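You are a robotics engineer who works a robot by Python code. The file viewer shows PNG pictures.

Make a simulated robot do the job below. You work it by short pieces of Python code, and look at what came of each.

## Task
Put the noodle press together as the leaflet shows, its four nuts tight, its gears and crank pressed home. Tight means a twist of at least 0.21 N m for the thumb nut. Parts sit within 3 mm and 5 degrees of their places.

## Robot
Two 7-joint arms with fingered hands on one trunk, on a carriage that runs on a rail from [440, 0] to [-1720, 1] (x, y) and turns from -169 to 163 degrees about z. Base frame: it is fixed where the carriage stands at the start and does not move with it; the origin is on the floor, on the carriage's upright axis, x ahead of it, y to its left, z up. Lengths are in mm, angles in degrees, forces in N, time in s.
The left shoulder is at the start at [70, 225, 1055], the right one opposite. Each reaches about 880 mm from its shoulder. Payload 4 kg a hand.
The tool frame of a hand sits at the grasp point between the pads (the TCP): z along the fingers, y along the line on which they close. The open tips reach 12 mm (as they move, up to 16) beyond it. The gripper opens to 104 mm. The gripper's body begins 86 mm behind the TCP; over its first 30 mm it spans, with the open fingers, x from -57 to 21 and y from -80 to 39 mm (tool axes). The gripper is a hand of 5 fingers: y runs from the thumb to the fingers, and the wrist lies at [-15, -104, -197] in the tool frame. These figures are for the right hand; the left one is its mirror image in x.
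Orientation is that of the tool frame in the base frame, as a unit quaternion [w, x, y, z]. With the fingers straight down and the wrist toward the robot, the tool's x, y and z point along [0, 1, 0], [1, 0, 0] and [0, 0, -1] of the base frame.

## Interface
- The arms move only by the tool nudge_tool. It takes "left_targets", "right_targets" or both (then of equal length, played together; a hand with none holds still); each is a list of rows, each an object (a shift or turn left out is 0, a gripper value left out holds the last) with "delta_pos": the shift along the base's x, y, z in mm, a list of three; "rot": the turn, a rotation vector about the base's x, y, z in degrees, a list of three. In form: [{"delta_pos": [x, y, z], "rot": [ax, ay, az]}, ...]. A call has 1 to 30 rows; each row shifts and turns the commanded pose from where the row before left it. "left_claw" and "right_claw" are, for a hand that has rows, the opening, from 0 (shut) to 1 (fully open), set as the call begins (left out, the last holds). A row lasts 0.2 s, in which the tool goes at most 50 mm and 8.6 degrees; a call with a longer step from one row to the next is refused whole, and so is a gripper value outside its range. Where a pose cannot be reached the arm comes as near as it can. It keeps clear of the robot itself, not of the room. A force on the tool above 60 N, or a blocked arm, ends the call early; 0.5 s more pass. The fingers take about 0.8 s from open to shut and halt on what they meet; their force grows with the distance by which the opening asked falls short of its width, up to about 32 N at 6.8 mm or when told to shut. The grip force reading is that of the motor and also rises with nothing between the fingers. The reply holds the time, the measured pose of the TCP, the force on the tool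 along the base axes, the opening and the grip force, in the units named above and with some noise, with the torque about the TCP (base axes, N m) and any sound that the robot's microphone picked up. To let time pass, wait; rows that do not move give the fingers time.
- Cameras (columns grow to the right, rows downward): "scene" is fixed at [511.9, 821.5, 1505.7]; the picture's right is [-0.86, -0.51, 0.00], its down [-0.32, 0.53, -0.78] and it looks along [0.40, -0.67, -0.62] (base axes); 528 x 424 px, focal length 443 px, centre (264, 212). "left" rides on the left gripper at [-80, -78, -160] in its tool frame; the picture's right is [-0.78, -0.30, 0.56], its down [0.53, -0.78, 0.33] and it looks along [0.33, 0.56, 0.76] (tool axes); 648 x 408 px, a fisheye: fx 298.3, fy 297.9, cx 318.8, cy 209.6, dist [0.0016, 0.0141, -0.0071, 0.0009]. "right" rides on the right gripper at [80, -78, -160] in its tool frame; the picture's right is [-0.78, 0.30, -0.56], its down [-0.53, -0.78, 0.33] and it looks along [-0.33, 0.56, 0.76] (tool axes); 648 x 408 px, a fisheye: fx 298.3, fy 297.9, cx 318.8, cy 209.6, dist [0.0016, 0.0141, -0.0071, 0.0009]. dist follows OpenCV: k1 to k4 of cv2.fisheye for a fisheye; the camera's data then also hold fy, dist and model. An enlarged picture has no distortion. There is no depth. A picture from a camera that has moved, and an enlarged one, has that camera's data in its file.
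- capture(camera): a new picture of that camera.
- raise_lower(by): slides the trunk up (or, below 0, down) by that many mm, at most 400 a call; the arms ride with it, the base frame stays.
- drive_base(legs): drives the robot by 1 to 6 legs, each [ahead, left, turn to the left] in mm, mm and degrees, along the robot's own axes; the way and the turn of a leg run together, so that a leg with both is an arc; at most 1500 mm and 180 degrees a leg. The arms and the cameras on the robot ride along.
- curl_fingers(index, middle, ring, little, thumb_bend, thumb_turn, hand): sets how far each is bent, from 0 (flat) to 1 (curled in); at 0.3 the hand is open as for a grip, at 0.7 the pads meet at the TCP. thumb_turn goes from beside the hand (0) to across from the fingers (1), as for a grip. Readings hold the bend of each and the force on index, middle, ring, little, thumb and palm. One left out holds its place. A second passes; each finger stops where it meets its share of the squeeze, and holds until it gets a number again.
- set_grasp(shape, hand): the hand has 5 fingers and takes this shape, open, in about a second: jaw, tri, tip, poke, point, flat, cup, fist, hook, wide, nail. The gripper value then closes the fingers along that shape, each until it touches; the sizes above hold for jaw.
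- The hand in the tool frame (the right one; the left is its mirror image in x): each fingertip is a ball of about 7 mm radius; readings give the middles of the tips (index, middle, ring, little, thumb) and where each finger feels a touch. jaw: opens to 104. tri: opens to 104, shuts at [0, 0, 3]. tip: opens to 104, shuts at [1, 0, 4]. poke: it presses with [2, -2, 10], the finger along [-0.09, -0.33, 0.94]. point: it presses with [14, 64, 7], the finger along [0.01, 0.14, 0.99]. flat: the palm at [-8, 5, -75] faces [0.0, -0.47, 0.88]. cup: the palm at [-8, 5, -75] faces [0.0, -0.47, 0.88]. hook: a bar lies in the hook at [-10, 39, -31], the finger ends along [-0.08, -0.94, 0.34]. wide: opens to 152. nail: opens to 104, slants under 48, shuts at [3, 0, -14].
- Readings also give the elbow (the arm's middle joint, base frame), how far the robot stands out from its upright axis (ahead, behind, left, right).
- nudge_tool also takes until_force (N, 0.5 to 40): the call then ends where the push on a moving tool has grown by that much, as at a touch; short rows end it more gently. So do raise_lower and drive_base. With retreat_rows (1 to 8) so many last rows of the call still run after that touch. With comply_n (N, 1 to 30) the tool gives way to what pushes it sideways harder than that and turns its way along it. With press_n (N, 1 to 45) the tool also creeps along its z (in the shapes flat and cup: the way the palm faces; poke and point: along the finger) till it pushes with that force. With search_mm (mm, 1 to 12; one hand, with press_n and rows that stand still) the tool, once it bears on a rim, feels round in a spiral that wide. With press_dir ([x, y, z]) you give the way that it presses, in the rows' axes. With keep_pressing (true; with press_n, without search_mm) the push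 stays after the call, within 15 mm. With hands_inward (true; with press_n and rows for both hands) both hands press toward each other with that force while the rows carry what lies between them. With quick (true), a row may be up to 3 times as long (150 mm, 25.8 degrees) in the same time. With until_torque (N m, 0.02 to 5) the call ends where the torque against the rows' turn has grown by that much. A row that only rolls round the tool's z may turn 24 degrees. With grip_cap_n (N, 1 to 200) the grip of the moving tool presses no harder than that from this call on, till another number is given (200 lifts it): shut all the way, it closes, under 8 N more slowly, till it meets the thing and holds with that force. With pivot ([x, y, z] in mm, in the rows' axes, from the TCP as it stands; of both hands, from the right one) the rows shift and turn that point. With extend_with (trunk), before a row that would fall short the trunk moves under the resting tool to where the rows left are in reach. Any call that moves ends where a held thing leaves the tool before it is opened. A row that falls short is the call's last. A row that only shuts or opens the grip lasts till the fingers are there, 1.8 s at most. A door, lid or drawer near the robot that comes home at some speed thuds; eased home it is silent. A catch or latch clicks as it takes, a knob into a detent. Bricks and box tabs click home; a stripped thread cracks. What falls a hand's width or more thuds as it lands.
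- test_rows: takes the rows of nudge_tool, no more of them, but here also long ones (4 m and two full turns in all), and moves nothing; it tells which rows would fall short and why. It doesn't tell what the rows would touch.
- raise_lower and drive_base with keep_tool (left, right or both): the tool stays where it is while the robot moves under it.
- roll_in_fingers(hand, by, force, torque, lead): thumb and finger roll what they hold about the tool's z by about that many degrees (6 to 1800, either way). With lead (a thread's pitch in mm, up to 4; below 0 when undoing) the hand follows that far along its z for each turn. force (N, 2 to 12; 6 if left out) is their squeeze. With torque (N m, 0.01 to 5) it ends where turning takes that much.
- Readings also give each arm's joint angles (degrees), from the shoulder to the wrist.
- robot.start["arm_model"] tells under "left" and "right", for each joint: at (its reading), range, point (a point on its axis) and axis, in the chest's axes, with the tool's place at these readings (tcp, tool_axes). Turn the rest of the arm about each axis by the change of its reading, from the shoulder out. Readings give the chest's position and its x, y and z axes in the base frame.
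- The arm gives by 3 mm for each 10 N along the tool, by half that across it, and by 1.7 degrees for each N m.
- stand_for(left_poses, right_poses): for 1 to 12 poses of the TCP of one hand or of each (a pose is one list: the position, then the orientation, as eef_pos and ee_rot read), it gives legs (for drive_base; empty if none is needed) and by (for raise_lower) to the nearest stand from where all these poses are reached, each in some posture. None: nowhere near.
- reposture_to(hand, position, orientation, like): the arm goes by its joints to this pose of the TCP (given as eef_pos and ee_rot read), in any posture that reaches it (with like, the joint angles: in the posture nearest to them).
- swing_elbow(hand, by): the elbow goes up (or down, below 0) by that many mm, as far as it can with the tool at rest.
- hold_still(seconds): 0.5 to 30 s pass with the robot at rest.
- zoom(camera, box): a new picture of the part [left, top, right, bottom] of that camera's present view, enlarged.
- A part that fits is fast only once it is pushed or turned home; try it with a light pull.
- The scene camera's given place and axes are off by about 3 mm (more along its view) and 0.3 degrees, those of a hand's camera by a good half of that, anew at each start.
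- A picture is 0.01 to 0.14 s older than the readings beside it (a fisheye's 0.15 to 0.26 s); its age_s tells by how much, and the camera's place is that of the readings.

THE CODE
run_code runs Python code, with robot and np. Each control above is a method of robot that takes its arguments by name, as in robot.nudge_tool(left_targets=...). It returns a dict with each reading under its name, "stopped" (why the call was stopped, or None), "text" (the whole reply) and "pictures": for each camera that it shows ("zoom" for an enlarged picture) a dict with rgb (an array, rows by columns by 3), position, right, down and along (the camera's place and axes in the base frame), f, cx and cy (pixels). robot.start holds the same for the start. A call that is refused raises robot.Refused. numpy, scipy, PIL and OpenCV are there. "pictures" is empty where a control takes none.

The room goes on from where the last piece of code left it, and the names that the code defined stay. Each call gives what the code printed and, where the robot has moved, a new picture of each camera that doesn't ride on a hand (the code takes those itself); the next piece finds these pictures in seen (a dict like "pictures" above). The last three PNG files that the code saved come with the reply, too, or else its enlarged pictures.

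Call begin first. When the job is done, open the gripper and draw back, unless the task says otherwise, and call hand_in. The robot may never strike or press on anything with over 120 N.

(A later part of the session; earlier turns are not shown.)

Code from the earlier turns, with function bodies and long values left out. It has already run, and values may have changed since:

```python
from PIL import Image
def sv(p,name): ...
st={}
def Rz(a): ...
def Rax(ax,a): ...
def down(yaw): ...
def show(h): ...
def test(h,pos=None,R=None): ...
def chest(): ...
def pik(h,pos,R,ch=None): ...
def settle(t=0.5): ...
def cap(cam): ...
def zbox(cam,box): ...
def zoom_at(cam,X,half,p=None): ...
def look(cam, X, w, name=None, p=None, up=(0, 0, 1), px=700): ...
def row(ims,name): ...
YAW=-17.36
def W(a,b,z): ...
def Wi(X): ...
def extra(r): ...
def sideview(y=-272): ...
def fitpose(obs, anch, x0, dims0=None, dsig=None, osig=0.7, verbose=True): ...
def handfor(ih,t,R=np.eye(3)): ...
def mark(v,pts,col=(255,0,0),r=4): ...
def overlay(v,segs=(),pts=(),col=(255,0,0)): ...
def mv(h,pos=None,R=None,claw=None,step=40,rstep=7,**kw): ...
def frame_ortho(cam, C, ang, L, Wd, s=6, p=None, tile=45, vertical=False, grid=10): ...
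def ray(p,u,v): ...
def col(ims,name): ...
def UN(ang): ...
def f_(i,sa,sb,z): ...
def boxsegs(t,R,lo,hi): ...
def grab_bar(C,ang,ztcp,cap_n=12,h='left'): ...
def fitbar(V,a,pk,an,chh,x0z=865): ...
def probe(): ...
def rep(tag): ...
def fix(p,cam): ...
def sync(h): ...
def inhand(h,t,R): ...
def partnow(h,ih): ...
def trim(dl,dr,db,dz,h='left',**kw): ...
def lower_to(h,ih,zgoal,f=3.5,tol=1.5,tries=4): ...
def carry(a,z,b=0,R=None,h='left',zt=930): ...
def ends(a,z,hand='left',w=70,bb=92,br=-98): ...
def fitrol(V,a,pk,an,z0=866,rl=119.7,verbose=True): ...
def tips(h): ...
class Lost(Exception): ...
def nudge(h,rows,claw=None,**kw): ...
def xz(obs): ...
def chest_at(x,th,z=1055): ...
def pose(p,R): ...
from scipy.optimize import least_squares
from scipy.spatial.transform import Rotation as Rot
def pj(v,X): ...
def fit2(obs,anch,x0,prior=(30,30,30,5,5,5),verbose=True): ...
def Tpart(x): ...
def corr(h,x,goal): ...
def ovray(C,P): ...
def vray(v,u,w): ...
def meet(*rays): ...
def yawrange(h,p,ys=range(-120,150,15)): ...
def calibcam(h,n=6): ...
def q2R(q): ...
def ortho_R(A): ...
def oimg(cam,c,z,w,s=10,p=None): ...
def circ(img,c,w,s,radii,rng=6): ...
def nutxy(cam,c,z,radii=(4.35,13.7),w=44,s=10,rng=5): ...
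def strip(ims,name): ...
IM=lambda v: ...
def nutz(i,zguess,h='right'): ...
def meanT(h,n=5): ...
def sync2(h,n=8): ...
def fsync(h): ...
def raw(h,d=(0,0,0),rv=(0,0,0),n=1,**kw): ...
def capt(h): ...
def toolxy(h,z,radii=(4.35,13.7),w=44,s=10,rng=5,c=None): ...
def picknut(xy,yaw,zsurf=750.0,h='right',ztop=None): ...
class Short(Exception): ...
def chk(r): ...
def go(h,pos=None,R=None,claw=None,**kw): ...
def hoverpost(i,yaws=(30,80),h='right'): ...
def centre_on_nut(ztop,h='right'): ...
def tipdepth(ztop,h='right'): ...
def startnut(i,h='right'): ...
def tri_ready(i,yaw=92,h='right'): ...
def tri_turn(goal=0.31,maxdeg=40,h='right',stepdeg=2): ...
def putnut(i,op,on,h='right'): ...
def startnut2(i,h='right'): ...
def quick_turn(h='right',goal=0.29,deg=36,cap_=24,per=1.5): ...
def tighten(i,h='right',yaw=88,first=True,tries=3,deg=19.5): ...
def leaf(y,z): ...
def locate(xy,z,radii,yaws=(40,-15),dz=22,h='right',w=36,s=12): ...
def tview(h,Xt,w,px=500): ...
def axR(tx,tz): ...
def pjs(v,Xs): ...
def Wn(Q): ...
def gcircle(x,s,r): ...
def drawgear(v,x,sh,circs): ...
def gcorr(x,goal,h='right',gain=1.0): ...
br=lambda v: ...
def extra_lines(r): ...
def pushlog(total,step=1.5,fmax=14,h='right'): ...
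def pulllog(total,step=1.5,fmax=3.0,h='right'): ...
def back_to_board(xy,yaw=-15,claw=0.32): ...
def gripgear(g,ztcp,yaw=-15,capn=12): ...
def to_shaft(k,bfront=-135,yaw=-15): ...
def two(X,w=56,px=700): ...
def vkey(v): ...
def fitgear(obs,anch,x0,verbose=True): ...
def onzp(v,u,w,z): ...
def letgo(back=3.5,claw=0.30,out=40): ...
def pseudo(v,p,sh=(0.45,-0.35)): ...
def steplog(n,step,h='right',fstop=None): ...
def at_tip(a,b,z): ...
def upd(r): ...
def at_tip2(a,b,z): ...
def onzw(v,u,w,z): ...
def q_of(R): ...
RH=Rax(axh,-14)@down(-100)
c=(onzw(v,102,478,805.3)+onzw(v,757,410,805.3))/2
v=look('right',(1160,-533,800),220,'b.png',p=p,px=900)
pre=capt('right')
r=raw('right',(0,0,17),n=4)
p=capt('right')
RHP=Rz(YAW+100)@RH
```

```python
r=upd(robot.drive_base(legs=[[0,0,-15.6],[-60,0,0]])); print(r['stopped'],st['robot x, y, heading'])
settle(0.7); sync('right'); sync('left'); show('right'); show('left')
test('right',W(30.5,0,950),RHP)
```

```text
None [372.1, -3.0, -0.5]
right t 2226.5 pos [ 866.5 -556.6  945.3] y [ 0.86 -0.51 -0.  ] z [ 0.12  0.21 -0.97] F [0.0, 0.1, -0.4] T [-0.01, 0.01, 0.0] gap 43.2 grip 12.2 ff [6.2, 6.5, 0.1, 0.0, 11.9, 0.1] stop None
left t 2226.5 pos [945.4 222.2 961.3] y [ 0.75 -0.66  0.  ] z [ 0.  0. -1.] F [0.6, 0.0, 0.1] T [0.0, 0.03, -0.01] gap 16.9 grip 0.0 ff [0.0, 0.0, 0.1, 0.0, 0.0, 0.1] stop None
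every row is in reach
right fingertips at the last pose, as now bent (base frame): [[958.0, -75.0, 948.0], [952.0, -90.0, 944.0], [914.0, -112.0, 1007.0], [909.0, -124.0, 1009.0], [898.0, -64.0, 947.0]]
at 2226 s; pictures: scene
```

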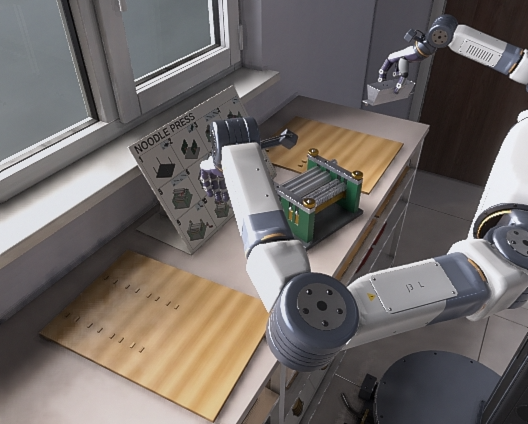

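```python
RLo=Rax([1,0,0],-25)@down(-90)
r=test('left',(990,230,935),RLo)
if 'every row is in reach' in r['text']:
    go('left',(990,230,935),RLo)
go('right',W(34,-250,950),RHP,step=20,rstep=3)
go('right',W(34,0,950),RHP,step=20)
go('right',W(34,0,930),RHP,step=10)
settle(0.5); show('right'); show('left'); print(st['right_joint angles'],st['right_elbow'])
vl=look('left',W(30,40,880),240,'a.png',p=capt('left'),px=1000)
vr=look('right',W(30,20,880),280,'b.png',p=capt('right'),px=1000)
vs=look('scene',W(30,0,880),280,'c.png',px=1000)
```

```text
every row is in reach
left fingertips at the last pose, as now bent (base frame): [[986.0, 214.0, 937.0], [1003.0, 214.0, 937.0], [1019.0, 216.0, 941.0], [1034.0, 218.0, 953.0], [992.0, 242.0, 925.0]]
right t 2236.7 pos [933.7 -76.2 929.1] y [ 0.95 -0.3  -0.  ] z [ 0.07  0.23 -0.97] F [0.5, 0.3, -0.4] T [0.03, -0.03, 0.04] gap 42.4 grip 12.1 ff [5.6, 7.8, 0.1, 0.0, 12.1, 0.0] stop None
left t 2236.7 pos [990.5 228.8 933.8] y [ 0.   -0.91  0.42] z [-0.   -0.42 -0.91] F [-0.6, -0.2, 0.0] T [0.03, 0.01, 0.02] gap 16.9 grip 0.1 ff [0.1, 0.0, 0.0, 0.0, 0.0, 0.0] stop None
[80.0, 30.4, -61.5, 111.0, 51.2, -101.4, 87.3] [736.2, -385.3, 983.1]
at 2237 s; pictures: scene, a.png, b.png, c.png
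```

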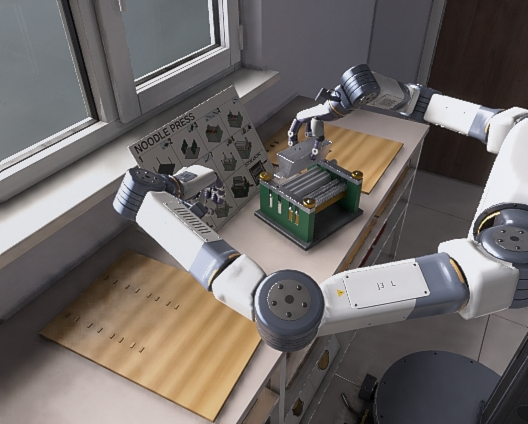

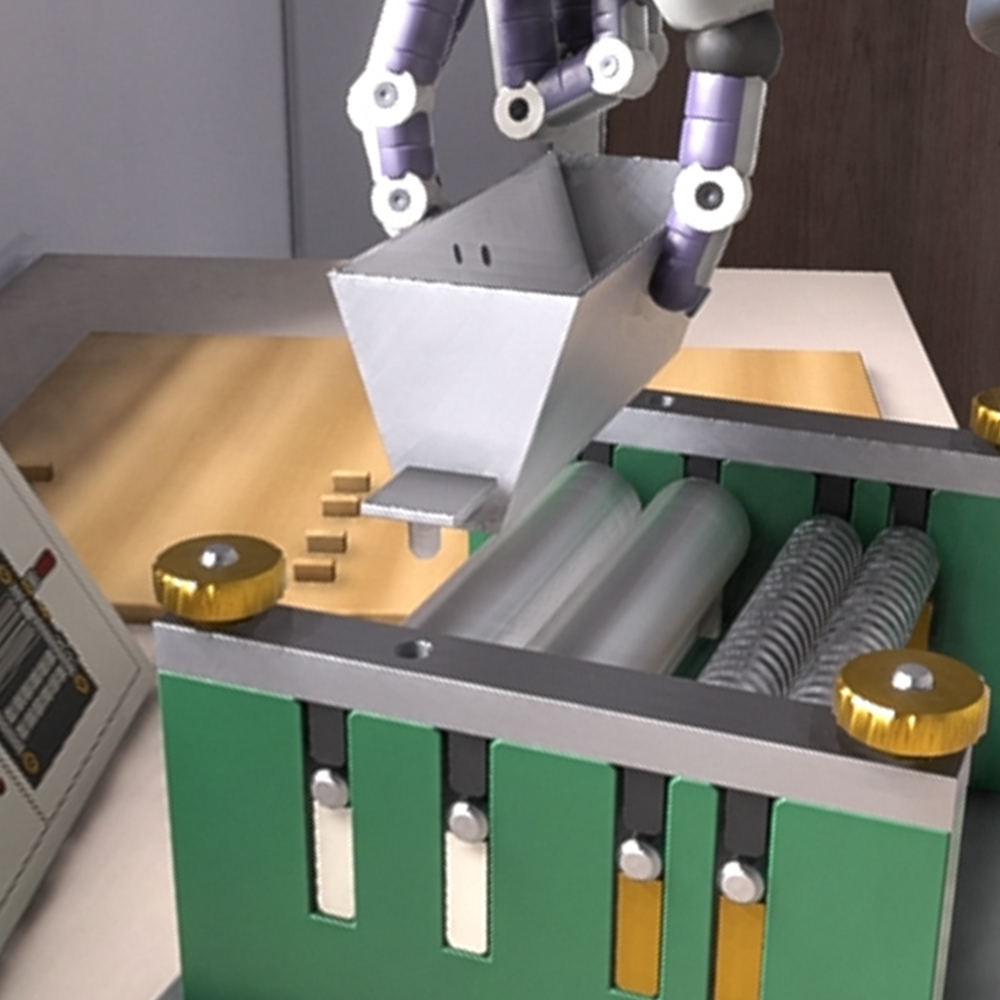

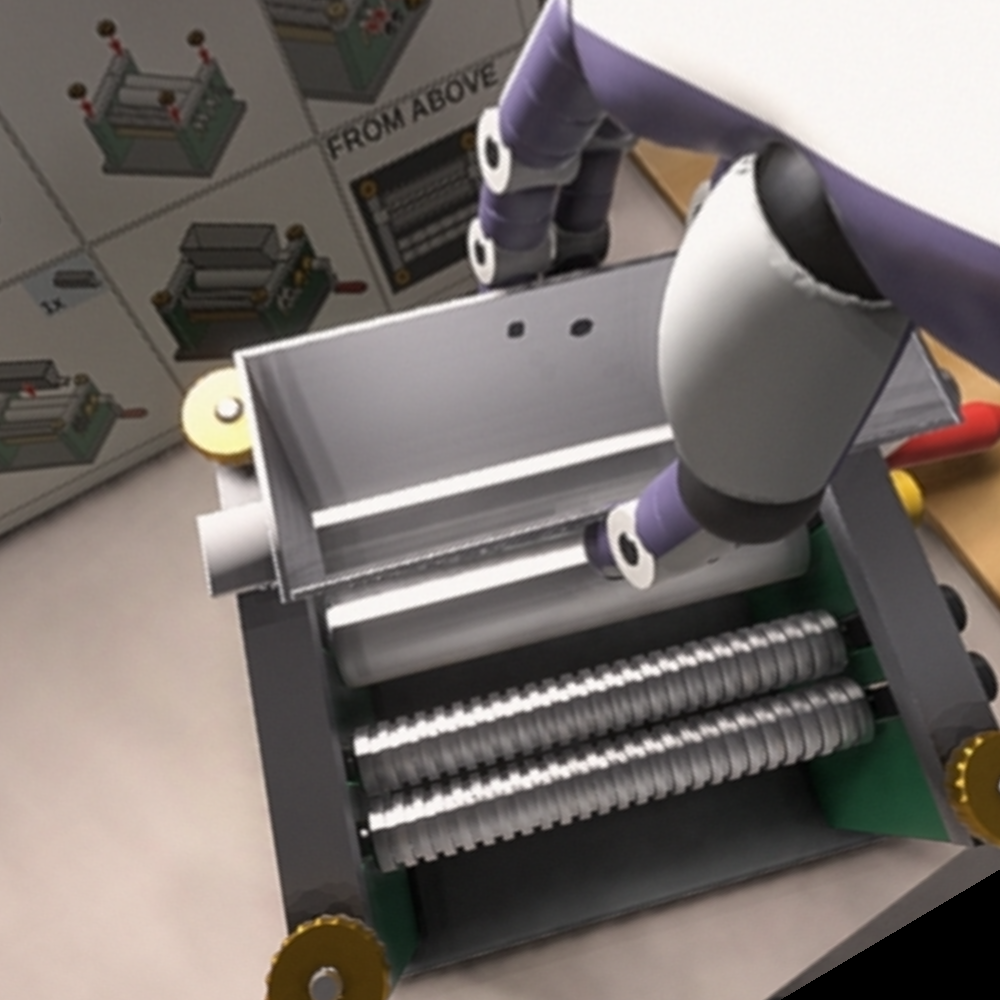

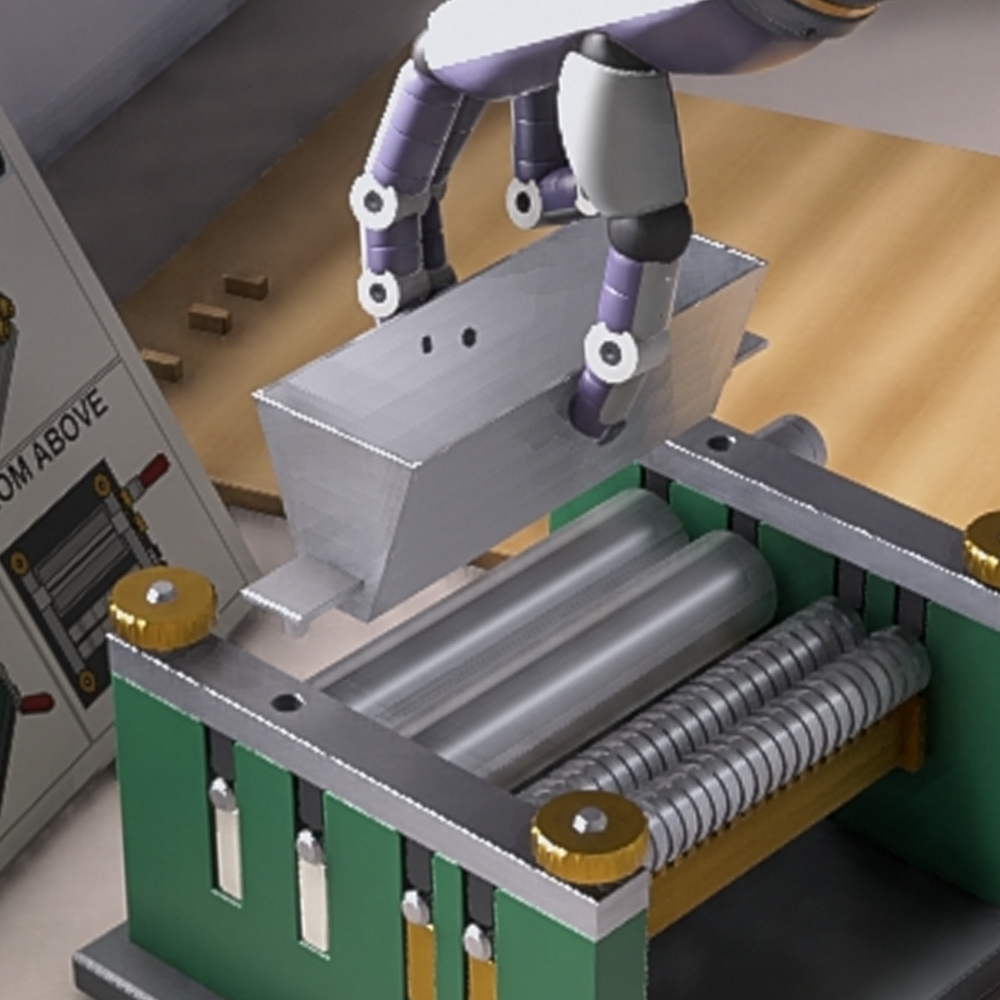

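```python
def fith(obs,anch,x0,d0=(29,74,42,11,99,-13,30.0),dp=(1.5,1.5,2,1,1.5,2,1.5),verbose=True):
    # dims: rim half width, half length, rim height over tab top, tab half width, tab end, peg bottom, hole a
    views=[]
    for o in list(obs)+list(anch):
        if not any(o[0] is w for w in views): views.append(o[0])
    idx=lambda v:[i for i,w in enumerate(views) if w is v][0]
    x0=np.array(x0,float); d0=np.array(d0,float)
    def pt(k,d):
        t,sa,sb=k
        if t=='rim': return np.array([sa*d[0],sb*d[1],d[2]])
        if t=='tab': return np.array([sa*d[3],sb*d[4],0])
        if t=='peg': return np.array([0,sb*90,d[5]])
    def res(x,det=False):
        Rm=Rot.from_rotvec(np.radians(x[3:6])).as_matrix(); d=x[6:13]; out=[]
        for (v,u,w,k) in obs:
            q,s=pj(v,W(*(x[:3]+Rm@pt(k,d)))); i=idx(v)
            out+=list(((q-np.array([u,w]))*s+x[13+2*i:15+2*i])/0.4)
        for (v,u,w,p) in anch:
            if p[0]=='hole': p=(d[6],p[1]*89.85,862)
            q,s=pj(v,W(*p)); i=idx(v)
            out+=list(((q-np.array([u,w]))*s+x[13+2*i:15+2*i])/0.4)
        if det: return np.array(out)*0.4
        out+=list(x[13:]/4.0); out+=list((x[:6]-x0)/np.array([30,30,30,5,5,5])); out+=list((d-d0)/np.array(dp))
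        return np.array(out)
    s=least_squares(res,np.r_[x0,d0,np.zeros(2*len(views))])
    C=np.linalg.inv(s.jac.T@s.jac); sd=np.sqrt(np.diag(C))
    if verbose:
        print('pose',s.x[:6].round(2),'sd',sd[:6].round(2)); print('dims',s.x[6:13].round(1),'sd',sd[6:13].round(1)); print('shifts',s.x[13:].round(1)); print('res',res(s.x,True).round(1))
    return s.x[:6],s.x[6:13]
obs=[(vl,329,273,('rim',1,1)),(vl,581,295,('rim',-1,1)),(vl,551,152,('rim',1,-1)),(vl,361,505,('tab',1,1)),(vl,455,517,('tab',-1,1)),(vl,425,557,('peg',0,1)),
 (vs,252,393,('rim',1,1)),(vs,416,466,('rim',-1,1)),(vs,767,261,('rim',-1,-1)),(vs,241,591,('tab',1,1)),(vs,304,619,('tab',-1,1)),(vs,766,340,('tab',-1,-1)),
 (vr,233,354,('rim',1,1)),(vr,286,600,('rim',-1,1)),(vr,961,420,('rim',-1,-1)),(vr,197,516,('tab',1,1)),(vr,211,596,('tab',-1,1))]
anch=[(vl,414,648,('hole',1)),(vl,661,401,('hole',-1)),(vl,218,553,(77.8,89.85,877)),(vl,912,675,(-77.8,89.85,877)),
 (vs,287,702,('hole',1)),(vs,719,442,('hole',-1)),(vs,161,590,(77.8,89.85,877)),(vs,588,820,(-77.8,89.85,877)),
 (vr,228,408,(77.8,89.85,877)),(vr,322,985,(-77.8,89.85,877))]
xh,dh=fith(obs,anch,(30,0,896,0,0,0))
```

```text
pose [ 29.08  -1.38 897.16   0.35   0.47   1.14] sd [0.34 0.34 0.35 0.14 0.26 0.13]
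dims [ 28.8  73.   42.4  10.9  98.1 -13.8  29.3] sd [0.2 0.3 0.3 0.2 0.3 0.5 0.3]
shifts [-0.5 -1.3  3.2  3.5 -0.8 -0.8]
res [-0.  -0.  -0.3  0.3 -0.2 -0.   0.1 -0.1  0.4  0.1  0.1 -0.   0.7 -0.  -0.1  0.2 -0.4  0.4  0.4 -0.2 -0.5  0.2 -0.   0.   0.2 -0.8 -0.5  0.2  0.5 -0.1 -0.
  0.1 -0.1  0.2  0.4  0.1 -0.5  0.2  0.3  0.  -0.3 -0.6  0.4  0.  -0.7  0.4 -0.  -0.4  0.2 -0.6 -0.4 -0.2  0.4  0.7]
at 2237 s; pictures: none, as the robot has not moved
```

```python
pos,R=corr('right',xh,(dh[6],0,879,0,0,0)); print(Wi(pos).round(1))
go('right',pos+[0,0,12],R,step=5)
r=mv('right',pos,R,step=2,until_force=3); settle(0.6); show('right'); print(st['right_mean force'])
vl=look('left',W(30,30,875),200,'a.png',p=capt('left'),px=1000)
vr=look('right',W(30,20,870),280,'b.png',p=capt('right'),px=1000)
vs=look('scene',W(30,0,875),260,'c.png',px=1000)
```

```text
[ 34.    1.7 911.6]
right t 2239.8 pos [933.6 -76.4 911.3] y [ 0.95 -0.32  0.01] z [ 0.08  0.22 -0.97] F [1.3, -0.6, -1.9] T [0.01, -0.01, 0.0] gap 42.3 grip 11.4 ff [5.9, 7.5, 0.1, 0.0, 12.3, 0.0] stop None
[-0.1, -0.18, -1.0]
at 2240 s; pictures: scene, a.png, b.png, c.png
```

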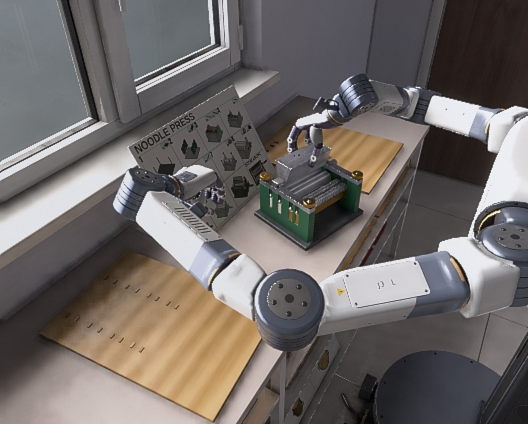

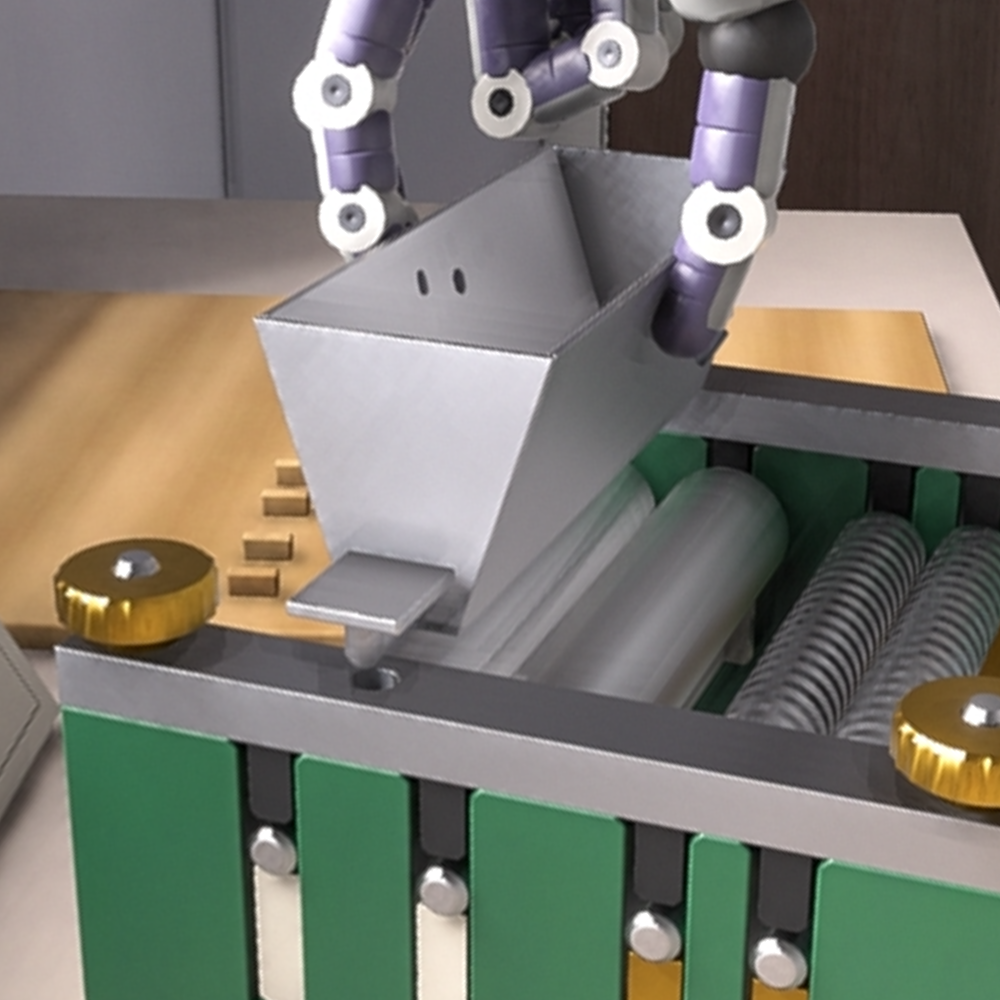

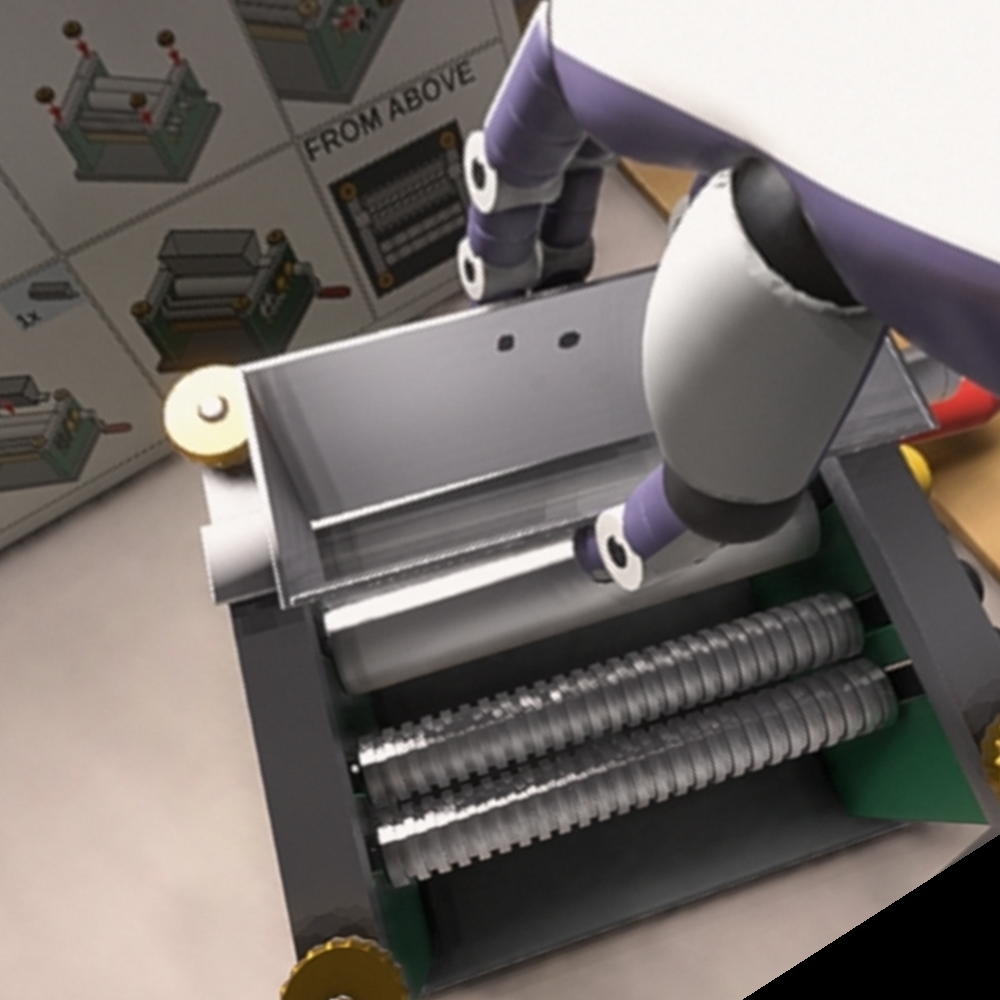

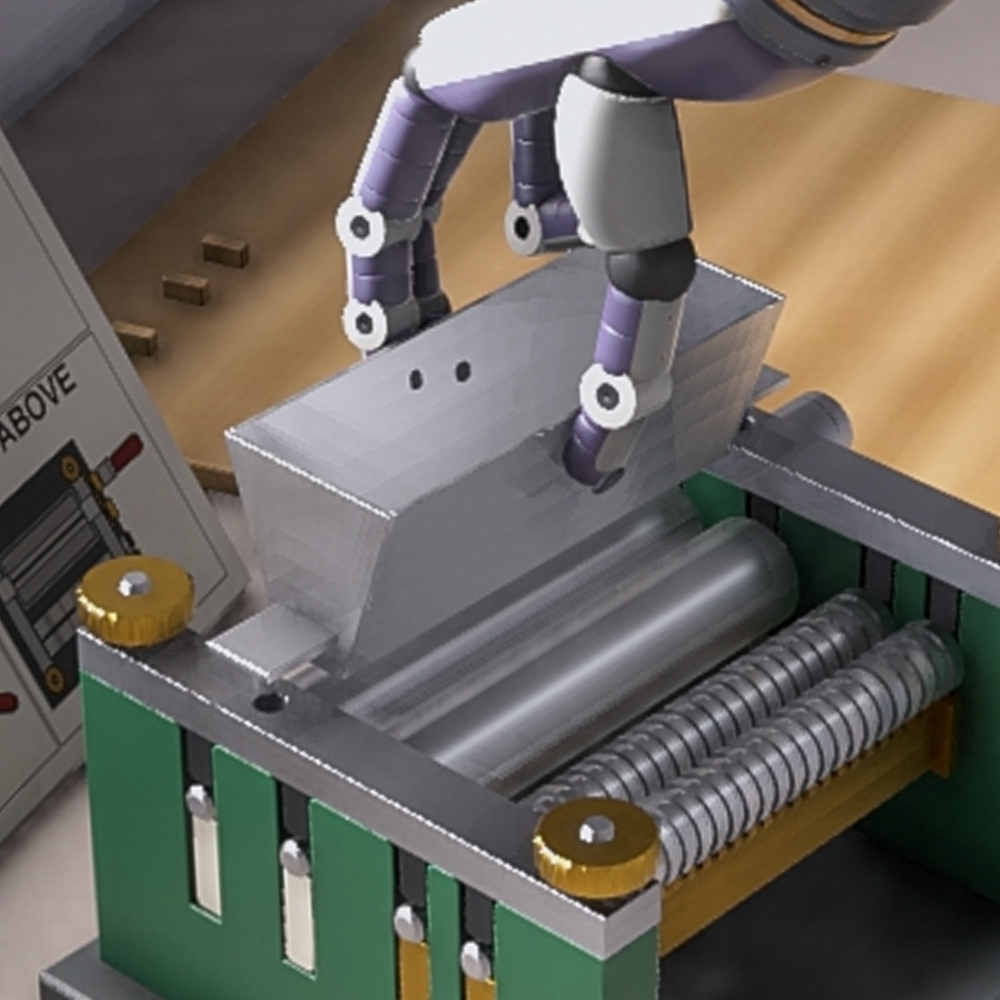

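```python
obs=[(vl,253,319,('rim',1,1)),(vl,553,357,('rim',-1,1)),(vl,553,147,('rim',1,-1)),(vl,287,602,('tab',1,1)),(vl,397,622,('tab',-1,1)),(vl,365,668,('peg',0,1)),
 (vs,223,433,('rim',1,1)),(vs,393,518,('rim',-1,1)),(vs,786,297,('rim',-1,-1)),(vs,206,644,('tab',1,1)),(vs,272,676,('tab',-1,1)),(vs,790,376,('tab',-1,-1)),
 (vr,238,367,('rim',1,1)),(vr,283,608,('rim',-1,1)),(vr,937,428,('rim',-1,-1)),(vr,202,526,('tab',1,1)),(vr,215,603,('tab',-1,1))]
anch=[(vl,375,680,('hole',1)),(vl,137,561,(77.8,89.85,877)),(vl,985,706,(-77.8,89.85,877)),
 (vs,270,703,('hole',1)),(vs,133,581,(77.8,89.85,877)),(vs,596,828,(-77.8,89.85,877)),
 (vr,212,406,(77.8,89.85,877))]
xh,dh2=fith(obs,anch,(30,0,879,0,0,0),d0=dh,dp=(.3,.3,.3,.3,.3,.5,.3))
Rm=Rot.from_rotvec(np.radians(xh[3:])).as_matrix()
for sb in (1,-1): print('peg',sb,(xh[:3]+Rm@np.array([0,sb*90,dh2[5]])).round(1))
```

```text
pose [ 29.43   0.26 878.54  -0.07   0.26  -1.32] sd [0.33 0.36 0.33 0.12 0.25 0.12]
dims [ 28.9  73.   42.3  10.9  98.2 -14.1  29.5] sd [0.1 0.2 0.2 0.2 0.2 0.4 0.2]
shifts [-0.6 -1.   3.1  3.8 -0.5 -0.4]
res [ 0.2  0.2 -0.2  0.2 -0.5 -0.3  0.   0.1  0.5  0.1  0.1 -0.3  0.6 -0.2 -0.6  0.  -0.2  0.3  0.5 -0.4 -0.8  0.2  0.2  0.3 -0.3 -0.2  0.1 -0.2  0.3  0.1  0.1
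  0.1  0.   0.2  0.3 -0.2 -0.3  0.3 -0.1 -0.1  0.2 -0.   0.2 -0.1 -0.1 -0.  -0.2  0.1]
peg 1 [ 31.4  90.2 864.3]
peg -1 [ 27.3 -89.7 864.5]
at 2240 s; pictures: none, as the robot has not moved
```

```python
pos,R=corr('right',xh,(dh2[6],0,878,0,0.1,-0.35)); print(Wi(pos).round(1))
r=mv('right',pos,R,n=3,still=2); settle(0.6); show('right'); print(st['right_mean force'])
vl=look('left',W(30,30,875),200,'a.png',p=capt('left'),px=1000)
vr=look('right',W(30,20,870),280,'b.png',p=capt('right'),px=1000)
vs=look('scene',W(30,0,875),260,'c.png',px=1000)
```

```text
[ 34.    1.3 911. ]
right t 2241.5 pos [932.7 -76.9 910.9] y [ 0.95 -0.3   0.01] z [ 0.08  0.22 -0.97] F [0.1, -0.1, -1.4] T [0.02, 0.02, 0.0] gap 42.3 grip 11.7 ff [5.8, 7.5, 0.0, 0.0, 12.4, 0.0] stop None
[0.23, 0.09, -1.27]
at 2242 s; pictures: scene, a.png, b.png, c.png
```

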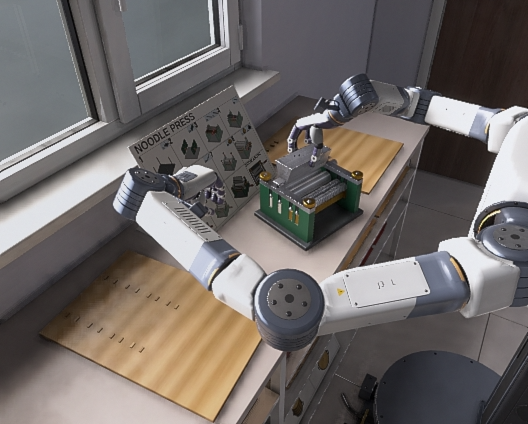

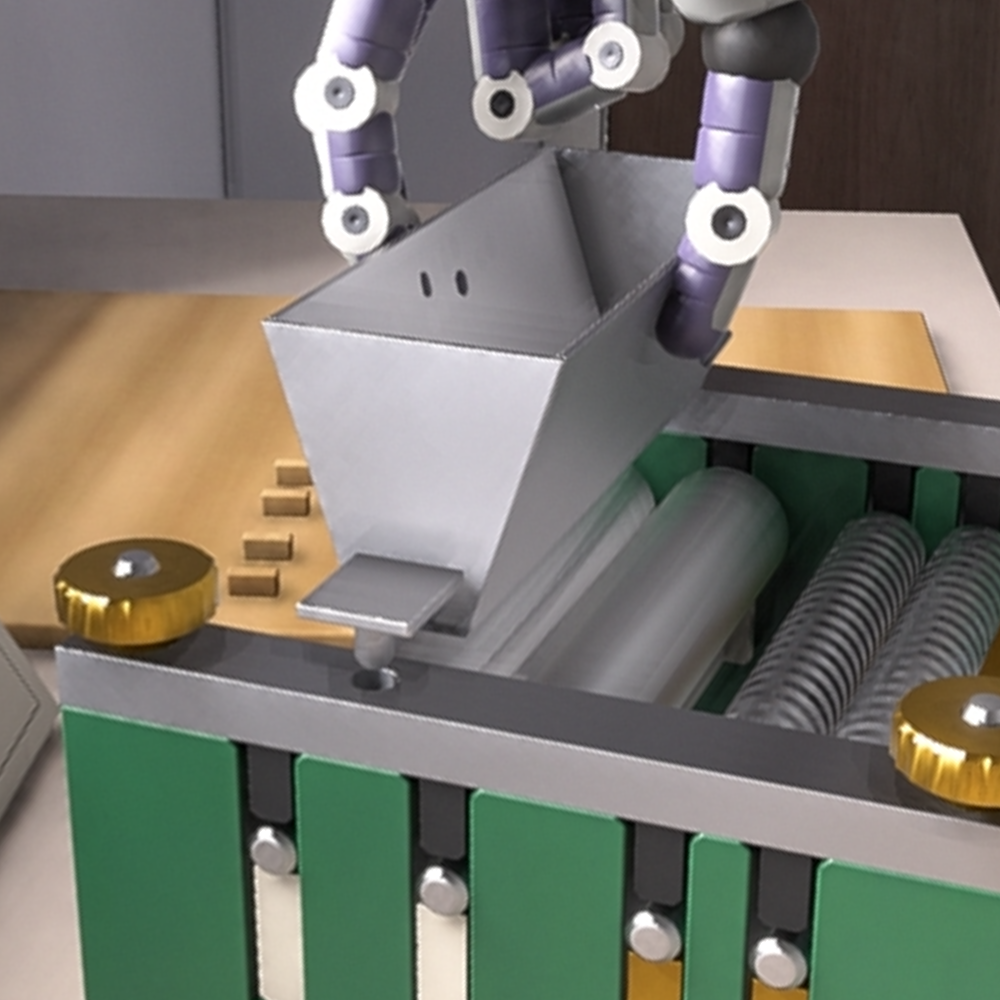

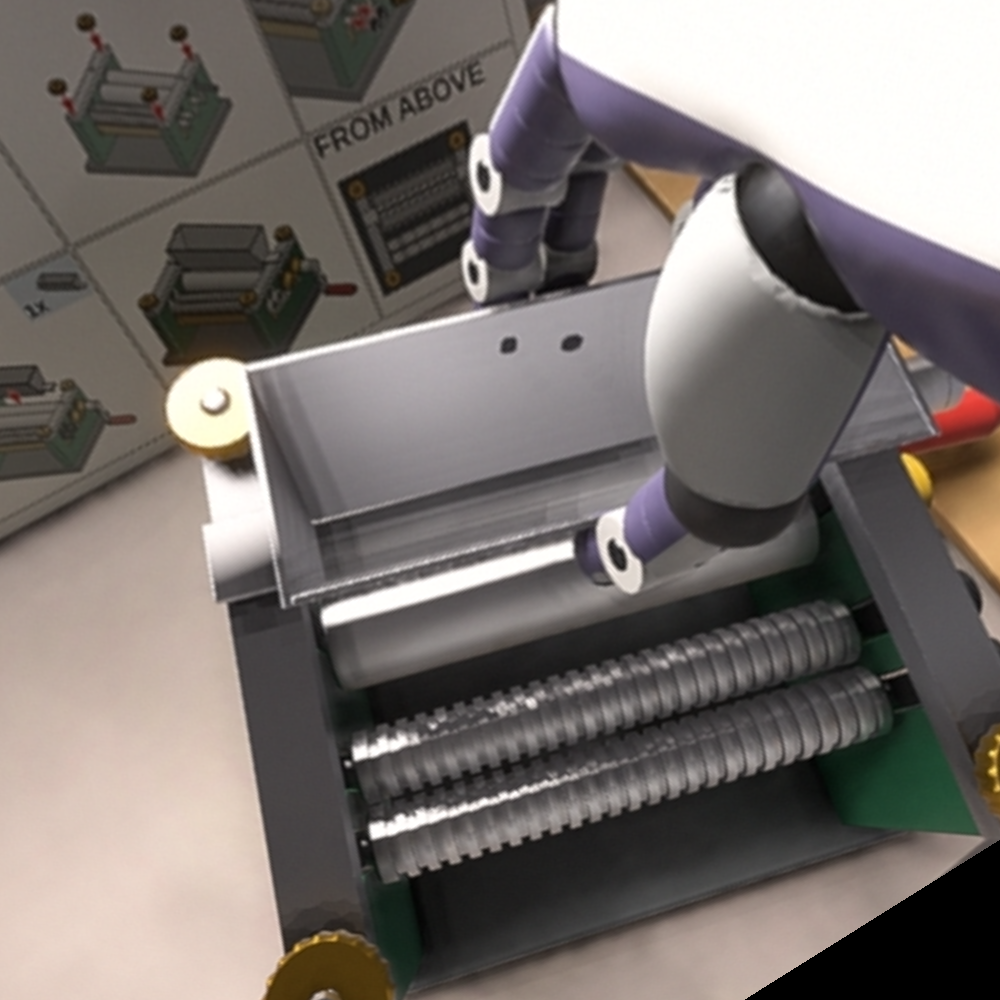

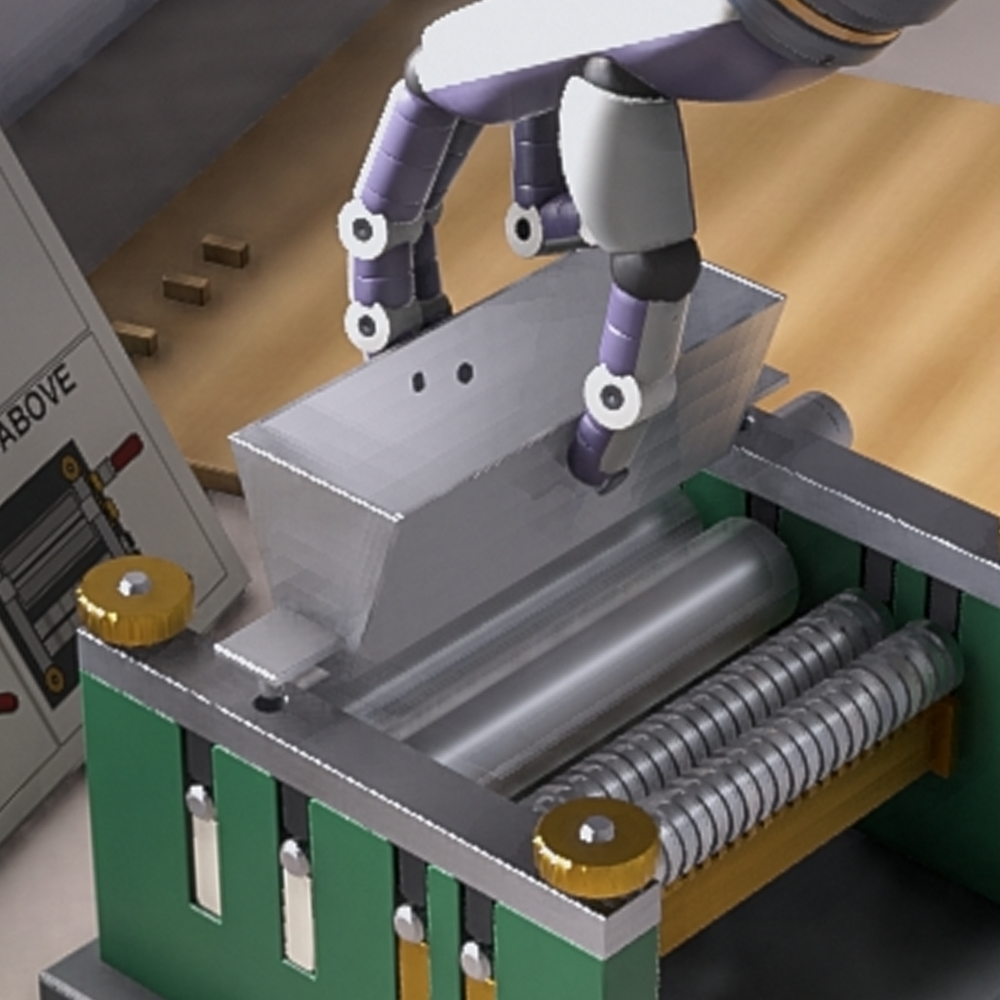

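```python
obs=[(vl,262,320,('rim',1,1)),(vl,561,359,('rim',-1,1)),(vl,554,148,('rim',1,-1)),(vl,298,604,('tab',1,1)),(vl,409,624,('tab',-1,1)),(vl,375,670,('peg',0,1)),
 (vs,228,437,('rim',1,1)),(vs,399,521,('rim',-1,1)),(vs,787,296,('rim',-1,-1)),(vs,214,647,('tab',1,1)),(vs,279,680,('tab',-1,1)),(vs,790,376,('tab',-1,-1)),
 (vr,241,364,('rim',1,1)),(vr,283,607,('rim',-1,1)),(vr,938,434,('rim',-1,-1)),(vr,203,523,('tab',1,1)),(vr,216,601,('tab',-1,1))]
anch=[(vl,375,680,('hole',1)),(vl,137,561,(77.8,89.85,877)),(vl,985,706,(-77.8,89.85,877)),
 (vs,270,703,('hole',1)),(vs,133,581,(77.8,89.85,877)),(vs,596,828,(-77.8,89.85,877)),
 (vr,214,398,(77.8,89.85,877))]
xh,dh2=fith(obs,anch,(30,0,879,0,0,0),d0=dh,dp=(.3,.3,.3,.3,.3,.5,.3))
Rm=Rot.from_rotvec(np.radians(xh[3:])).as_matrix()
for sb in (1,-1): print('peg',sb,(xh[:3]+Rm@np.array([0,sb*90,dh2[5]])).round(1))
vs2=look('scene',W(30,-90,868),70,'c.png',px=800)
```

```text
pose [ 28.79  -0.29 878.17  -0.11   0.19  -0.64] sd [0.32 0.36 0.33 0.12 0.25 0.12]
dims [ 28.8  73.   42.3  10.9  98.1 -14.1  29.5] sd [0.1 0.2 0.2 0.2 0.2 0.4 0.2]
shifts [-0.6 -1.1  3.1  3.8 -1.  -0.8]
res [ 0.2  0.4  0.1  0.1 -0.8 -0.4 -0.   0.2  0.4  0.1  0.1 -0.3  0.7 -0.3 -0.4 -0.1 -0.1  0.5  0.1 -0.2 -0.6  0.   0.1  0.2 -0.3  0.1 -0.2 -0.5  0.5  0.2  0.3
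  0.1 -0.1 -0.   0.3 -0.3 -0.3  0.2 -0.1 -0.2  0.2 -0.   0.2 -0.1 -0.2  0.  -0.2  0.1]
peg 1 [ 29.7  89.7 863.9]
peg -1 [ 27.7 -90.3 864.2]
at 2242 s; pictures: c.png
```

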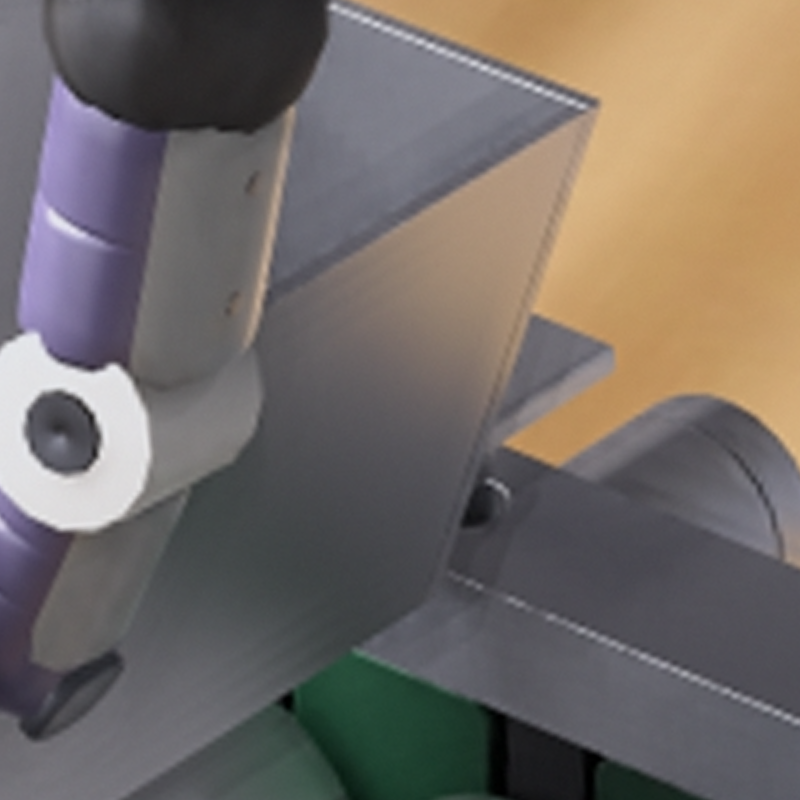

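```python
pos,R=corr('right',xh,(29.5,0,878,0,0.1,-0.1)); print(Wi(pos).round(1))
r=mv('right',pos,R,n=3,still=2)
r=raw('right',(0,0,-6),n=6,until_force=3); show('right')
if not r['stopped']:
    settle(0.5); print(st['right_mean force'],st['right_torque'])
    r=raw('right',(0,0,-5),n=5,until_force=3); show('right')
settle(0.6); show('right'); print(st['right_mean force'])
vl=look('left',W(30,30,865),200,'a.png',p=capt('left'),px=1000)
vs=look('scene',W(30,0,870),260,'c.png',px=1000)
```

```text
[ 34.7   1.6 910.9]
right t 2244.1 pos [934.  -75.6 904.8] y [ 0.96 -0.29  0.01] z [ 0.08  0.23 -0.97] F [-0.1, -0.1, -0.6] T [-0.03, 0.0, 0.01] gap 36.0 grip 12.1 ff [4.9, 5.2, 0.0, 0.1, 10.2, 0.0] stop None
[0.05, -0.17, -0.41] [-0.02, 0.02, -0.03]
right t 2245.8 pos [934.2 -75.7 900.7] y [ 0.96 -0.29  0.01] z [ 0.08  0.23 -0.97] F [-0.1, 0.2, -1.4] T [0.04, 0.01, 0.01] gap 34.0 grip 11.9 ff [5.6, 5.3, 0.0, 0.0, 10.7, 0.0] stop None
right t 2246.4 pos [934.3 -75.7 900.7] y [ 0.96 -0.29  0.01] z [ 0.08  0.23 -0.97] F [0.0, -0.9, -0.4] T [0.03, -0.01, -0.03] gap 34.0 grip 11.5 ff [5.4, 5.4, 0.0, 0.0, 10.7, 0.0] stop None
[0.18, -0.25, -0.99]
at 2246 s; pictures: scene, a.png, c.png
```

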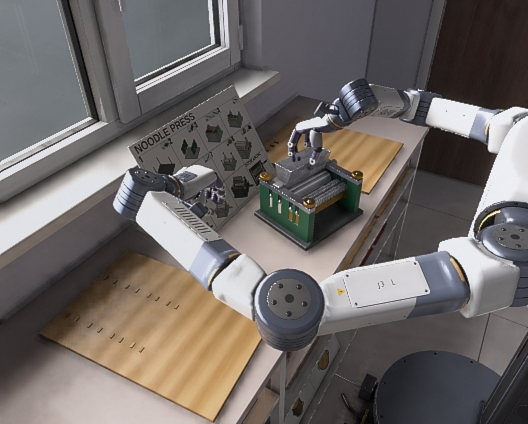

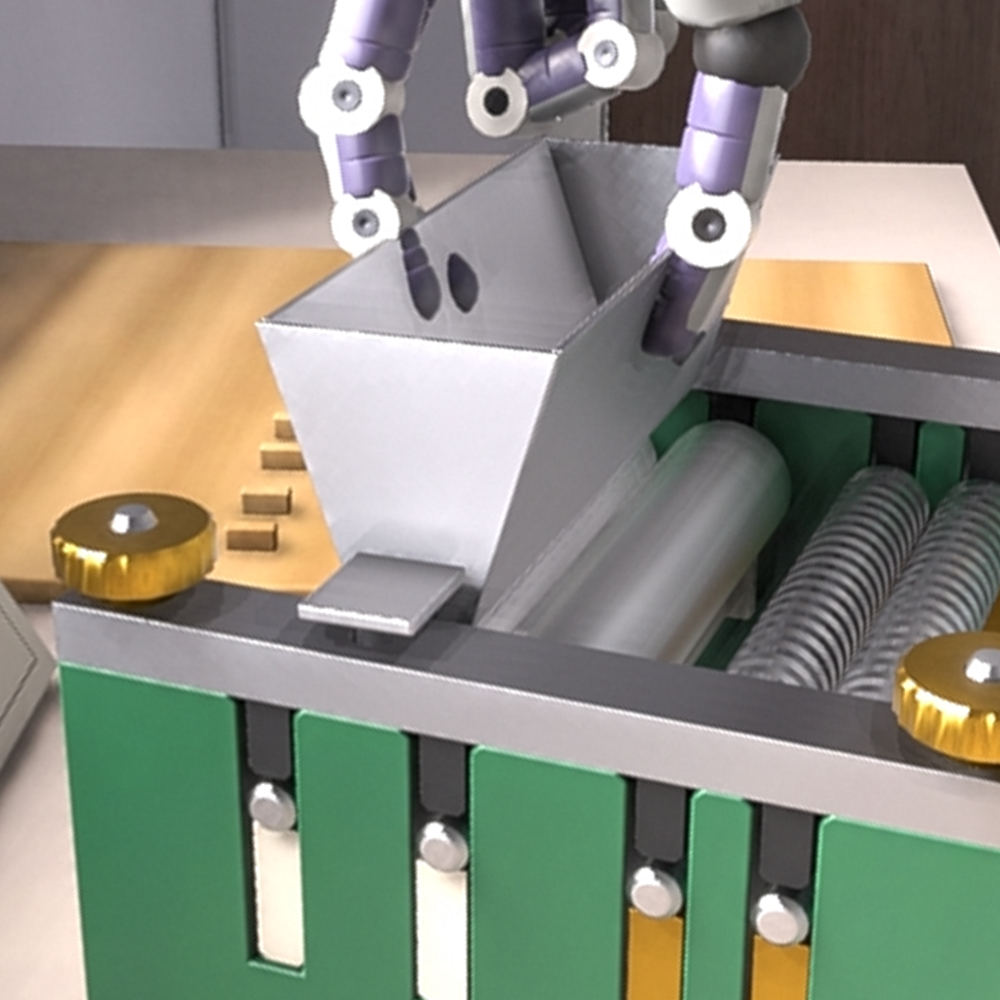

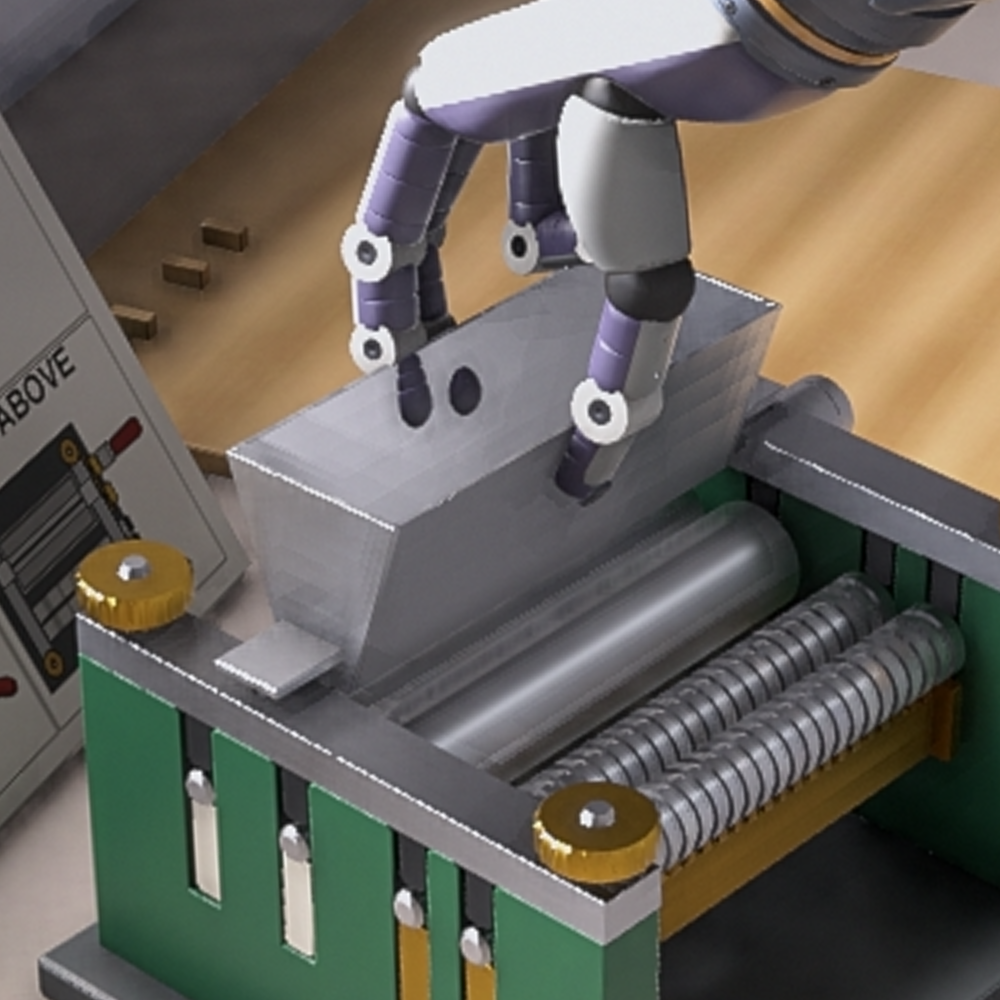

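```python
r=raw('right',(0,0,-3.5),n=3,until_force=2.5,right_claw=0.0,grip_cap_n=5); show('right')
r=raw('right',n=6,right_claw=0.72); show('right'); print(st['right_fingertips'],st['right_mean force'])
vl=look('left',W(30,30,865),200,'a.png',p=capt('left'),px=1000)
vs=look('scene',W(30,0,870),260,'c.png',px=1000)
```

```text
right t 2247.6 pos [934.3 -75.6 896.3] y [ 0.96 -0.29  0.01] z [ 0.08  0.23 -0.97] F [-0.1, -0.7, -2.3] T [-0.05, 0.0, -0.01] gap 35.5 grip 5.6 ff [3.0, 2.8, 0.0, 0.0, 5.5, 0.0] stop None
right t 2249.7 pos [934.3 -75.6 896.3] y [ 0.96 -0.29  0.01] z [ 0.08  0.23 -0.97] F [0.5, -0.3, 0.0] T [-0.01, -0.01, 0.0] gap 73.1 grip 0.1 ff [0.0, 0.0, 0.1, 0.1, 0.0, 0.0] stop None
[[9.0, 44.2, 4.1], [-7.8, 44.9, 4.0], [-24.7, -7.5, -56.1], [-36.1, -8.2, -61.1], [1.3, -44.9, 4.1]] [-0.23, -0.06, -0.24]
at 2250 s; pictures: scene, a.png, c.png
```

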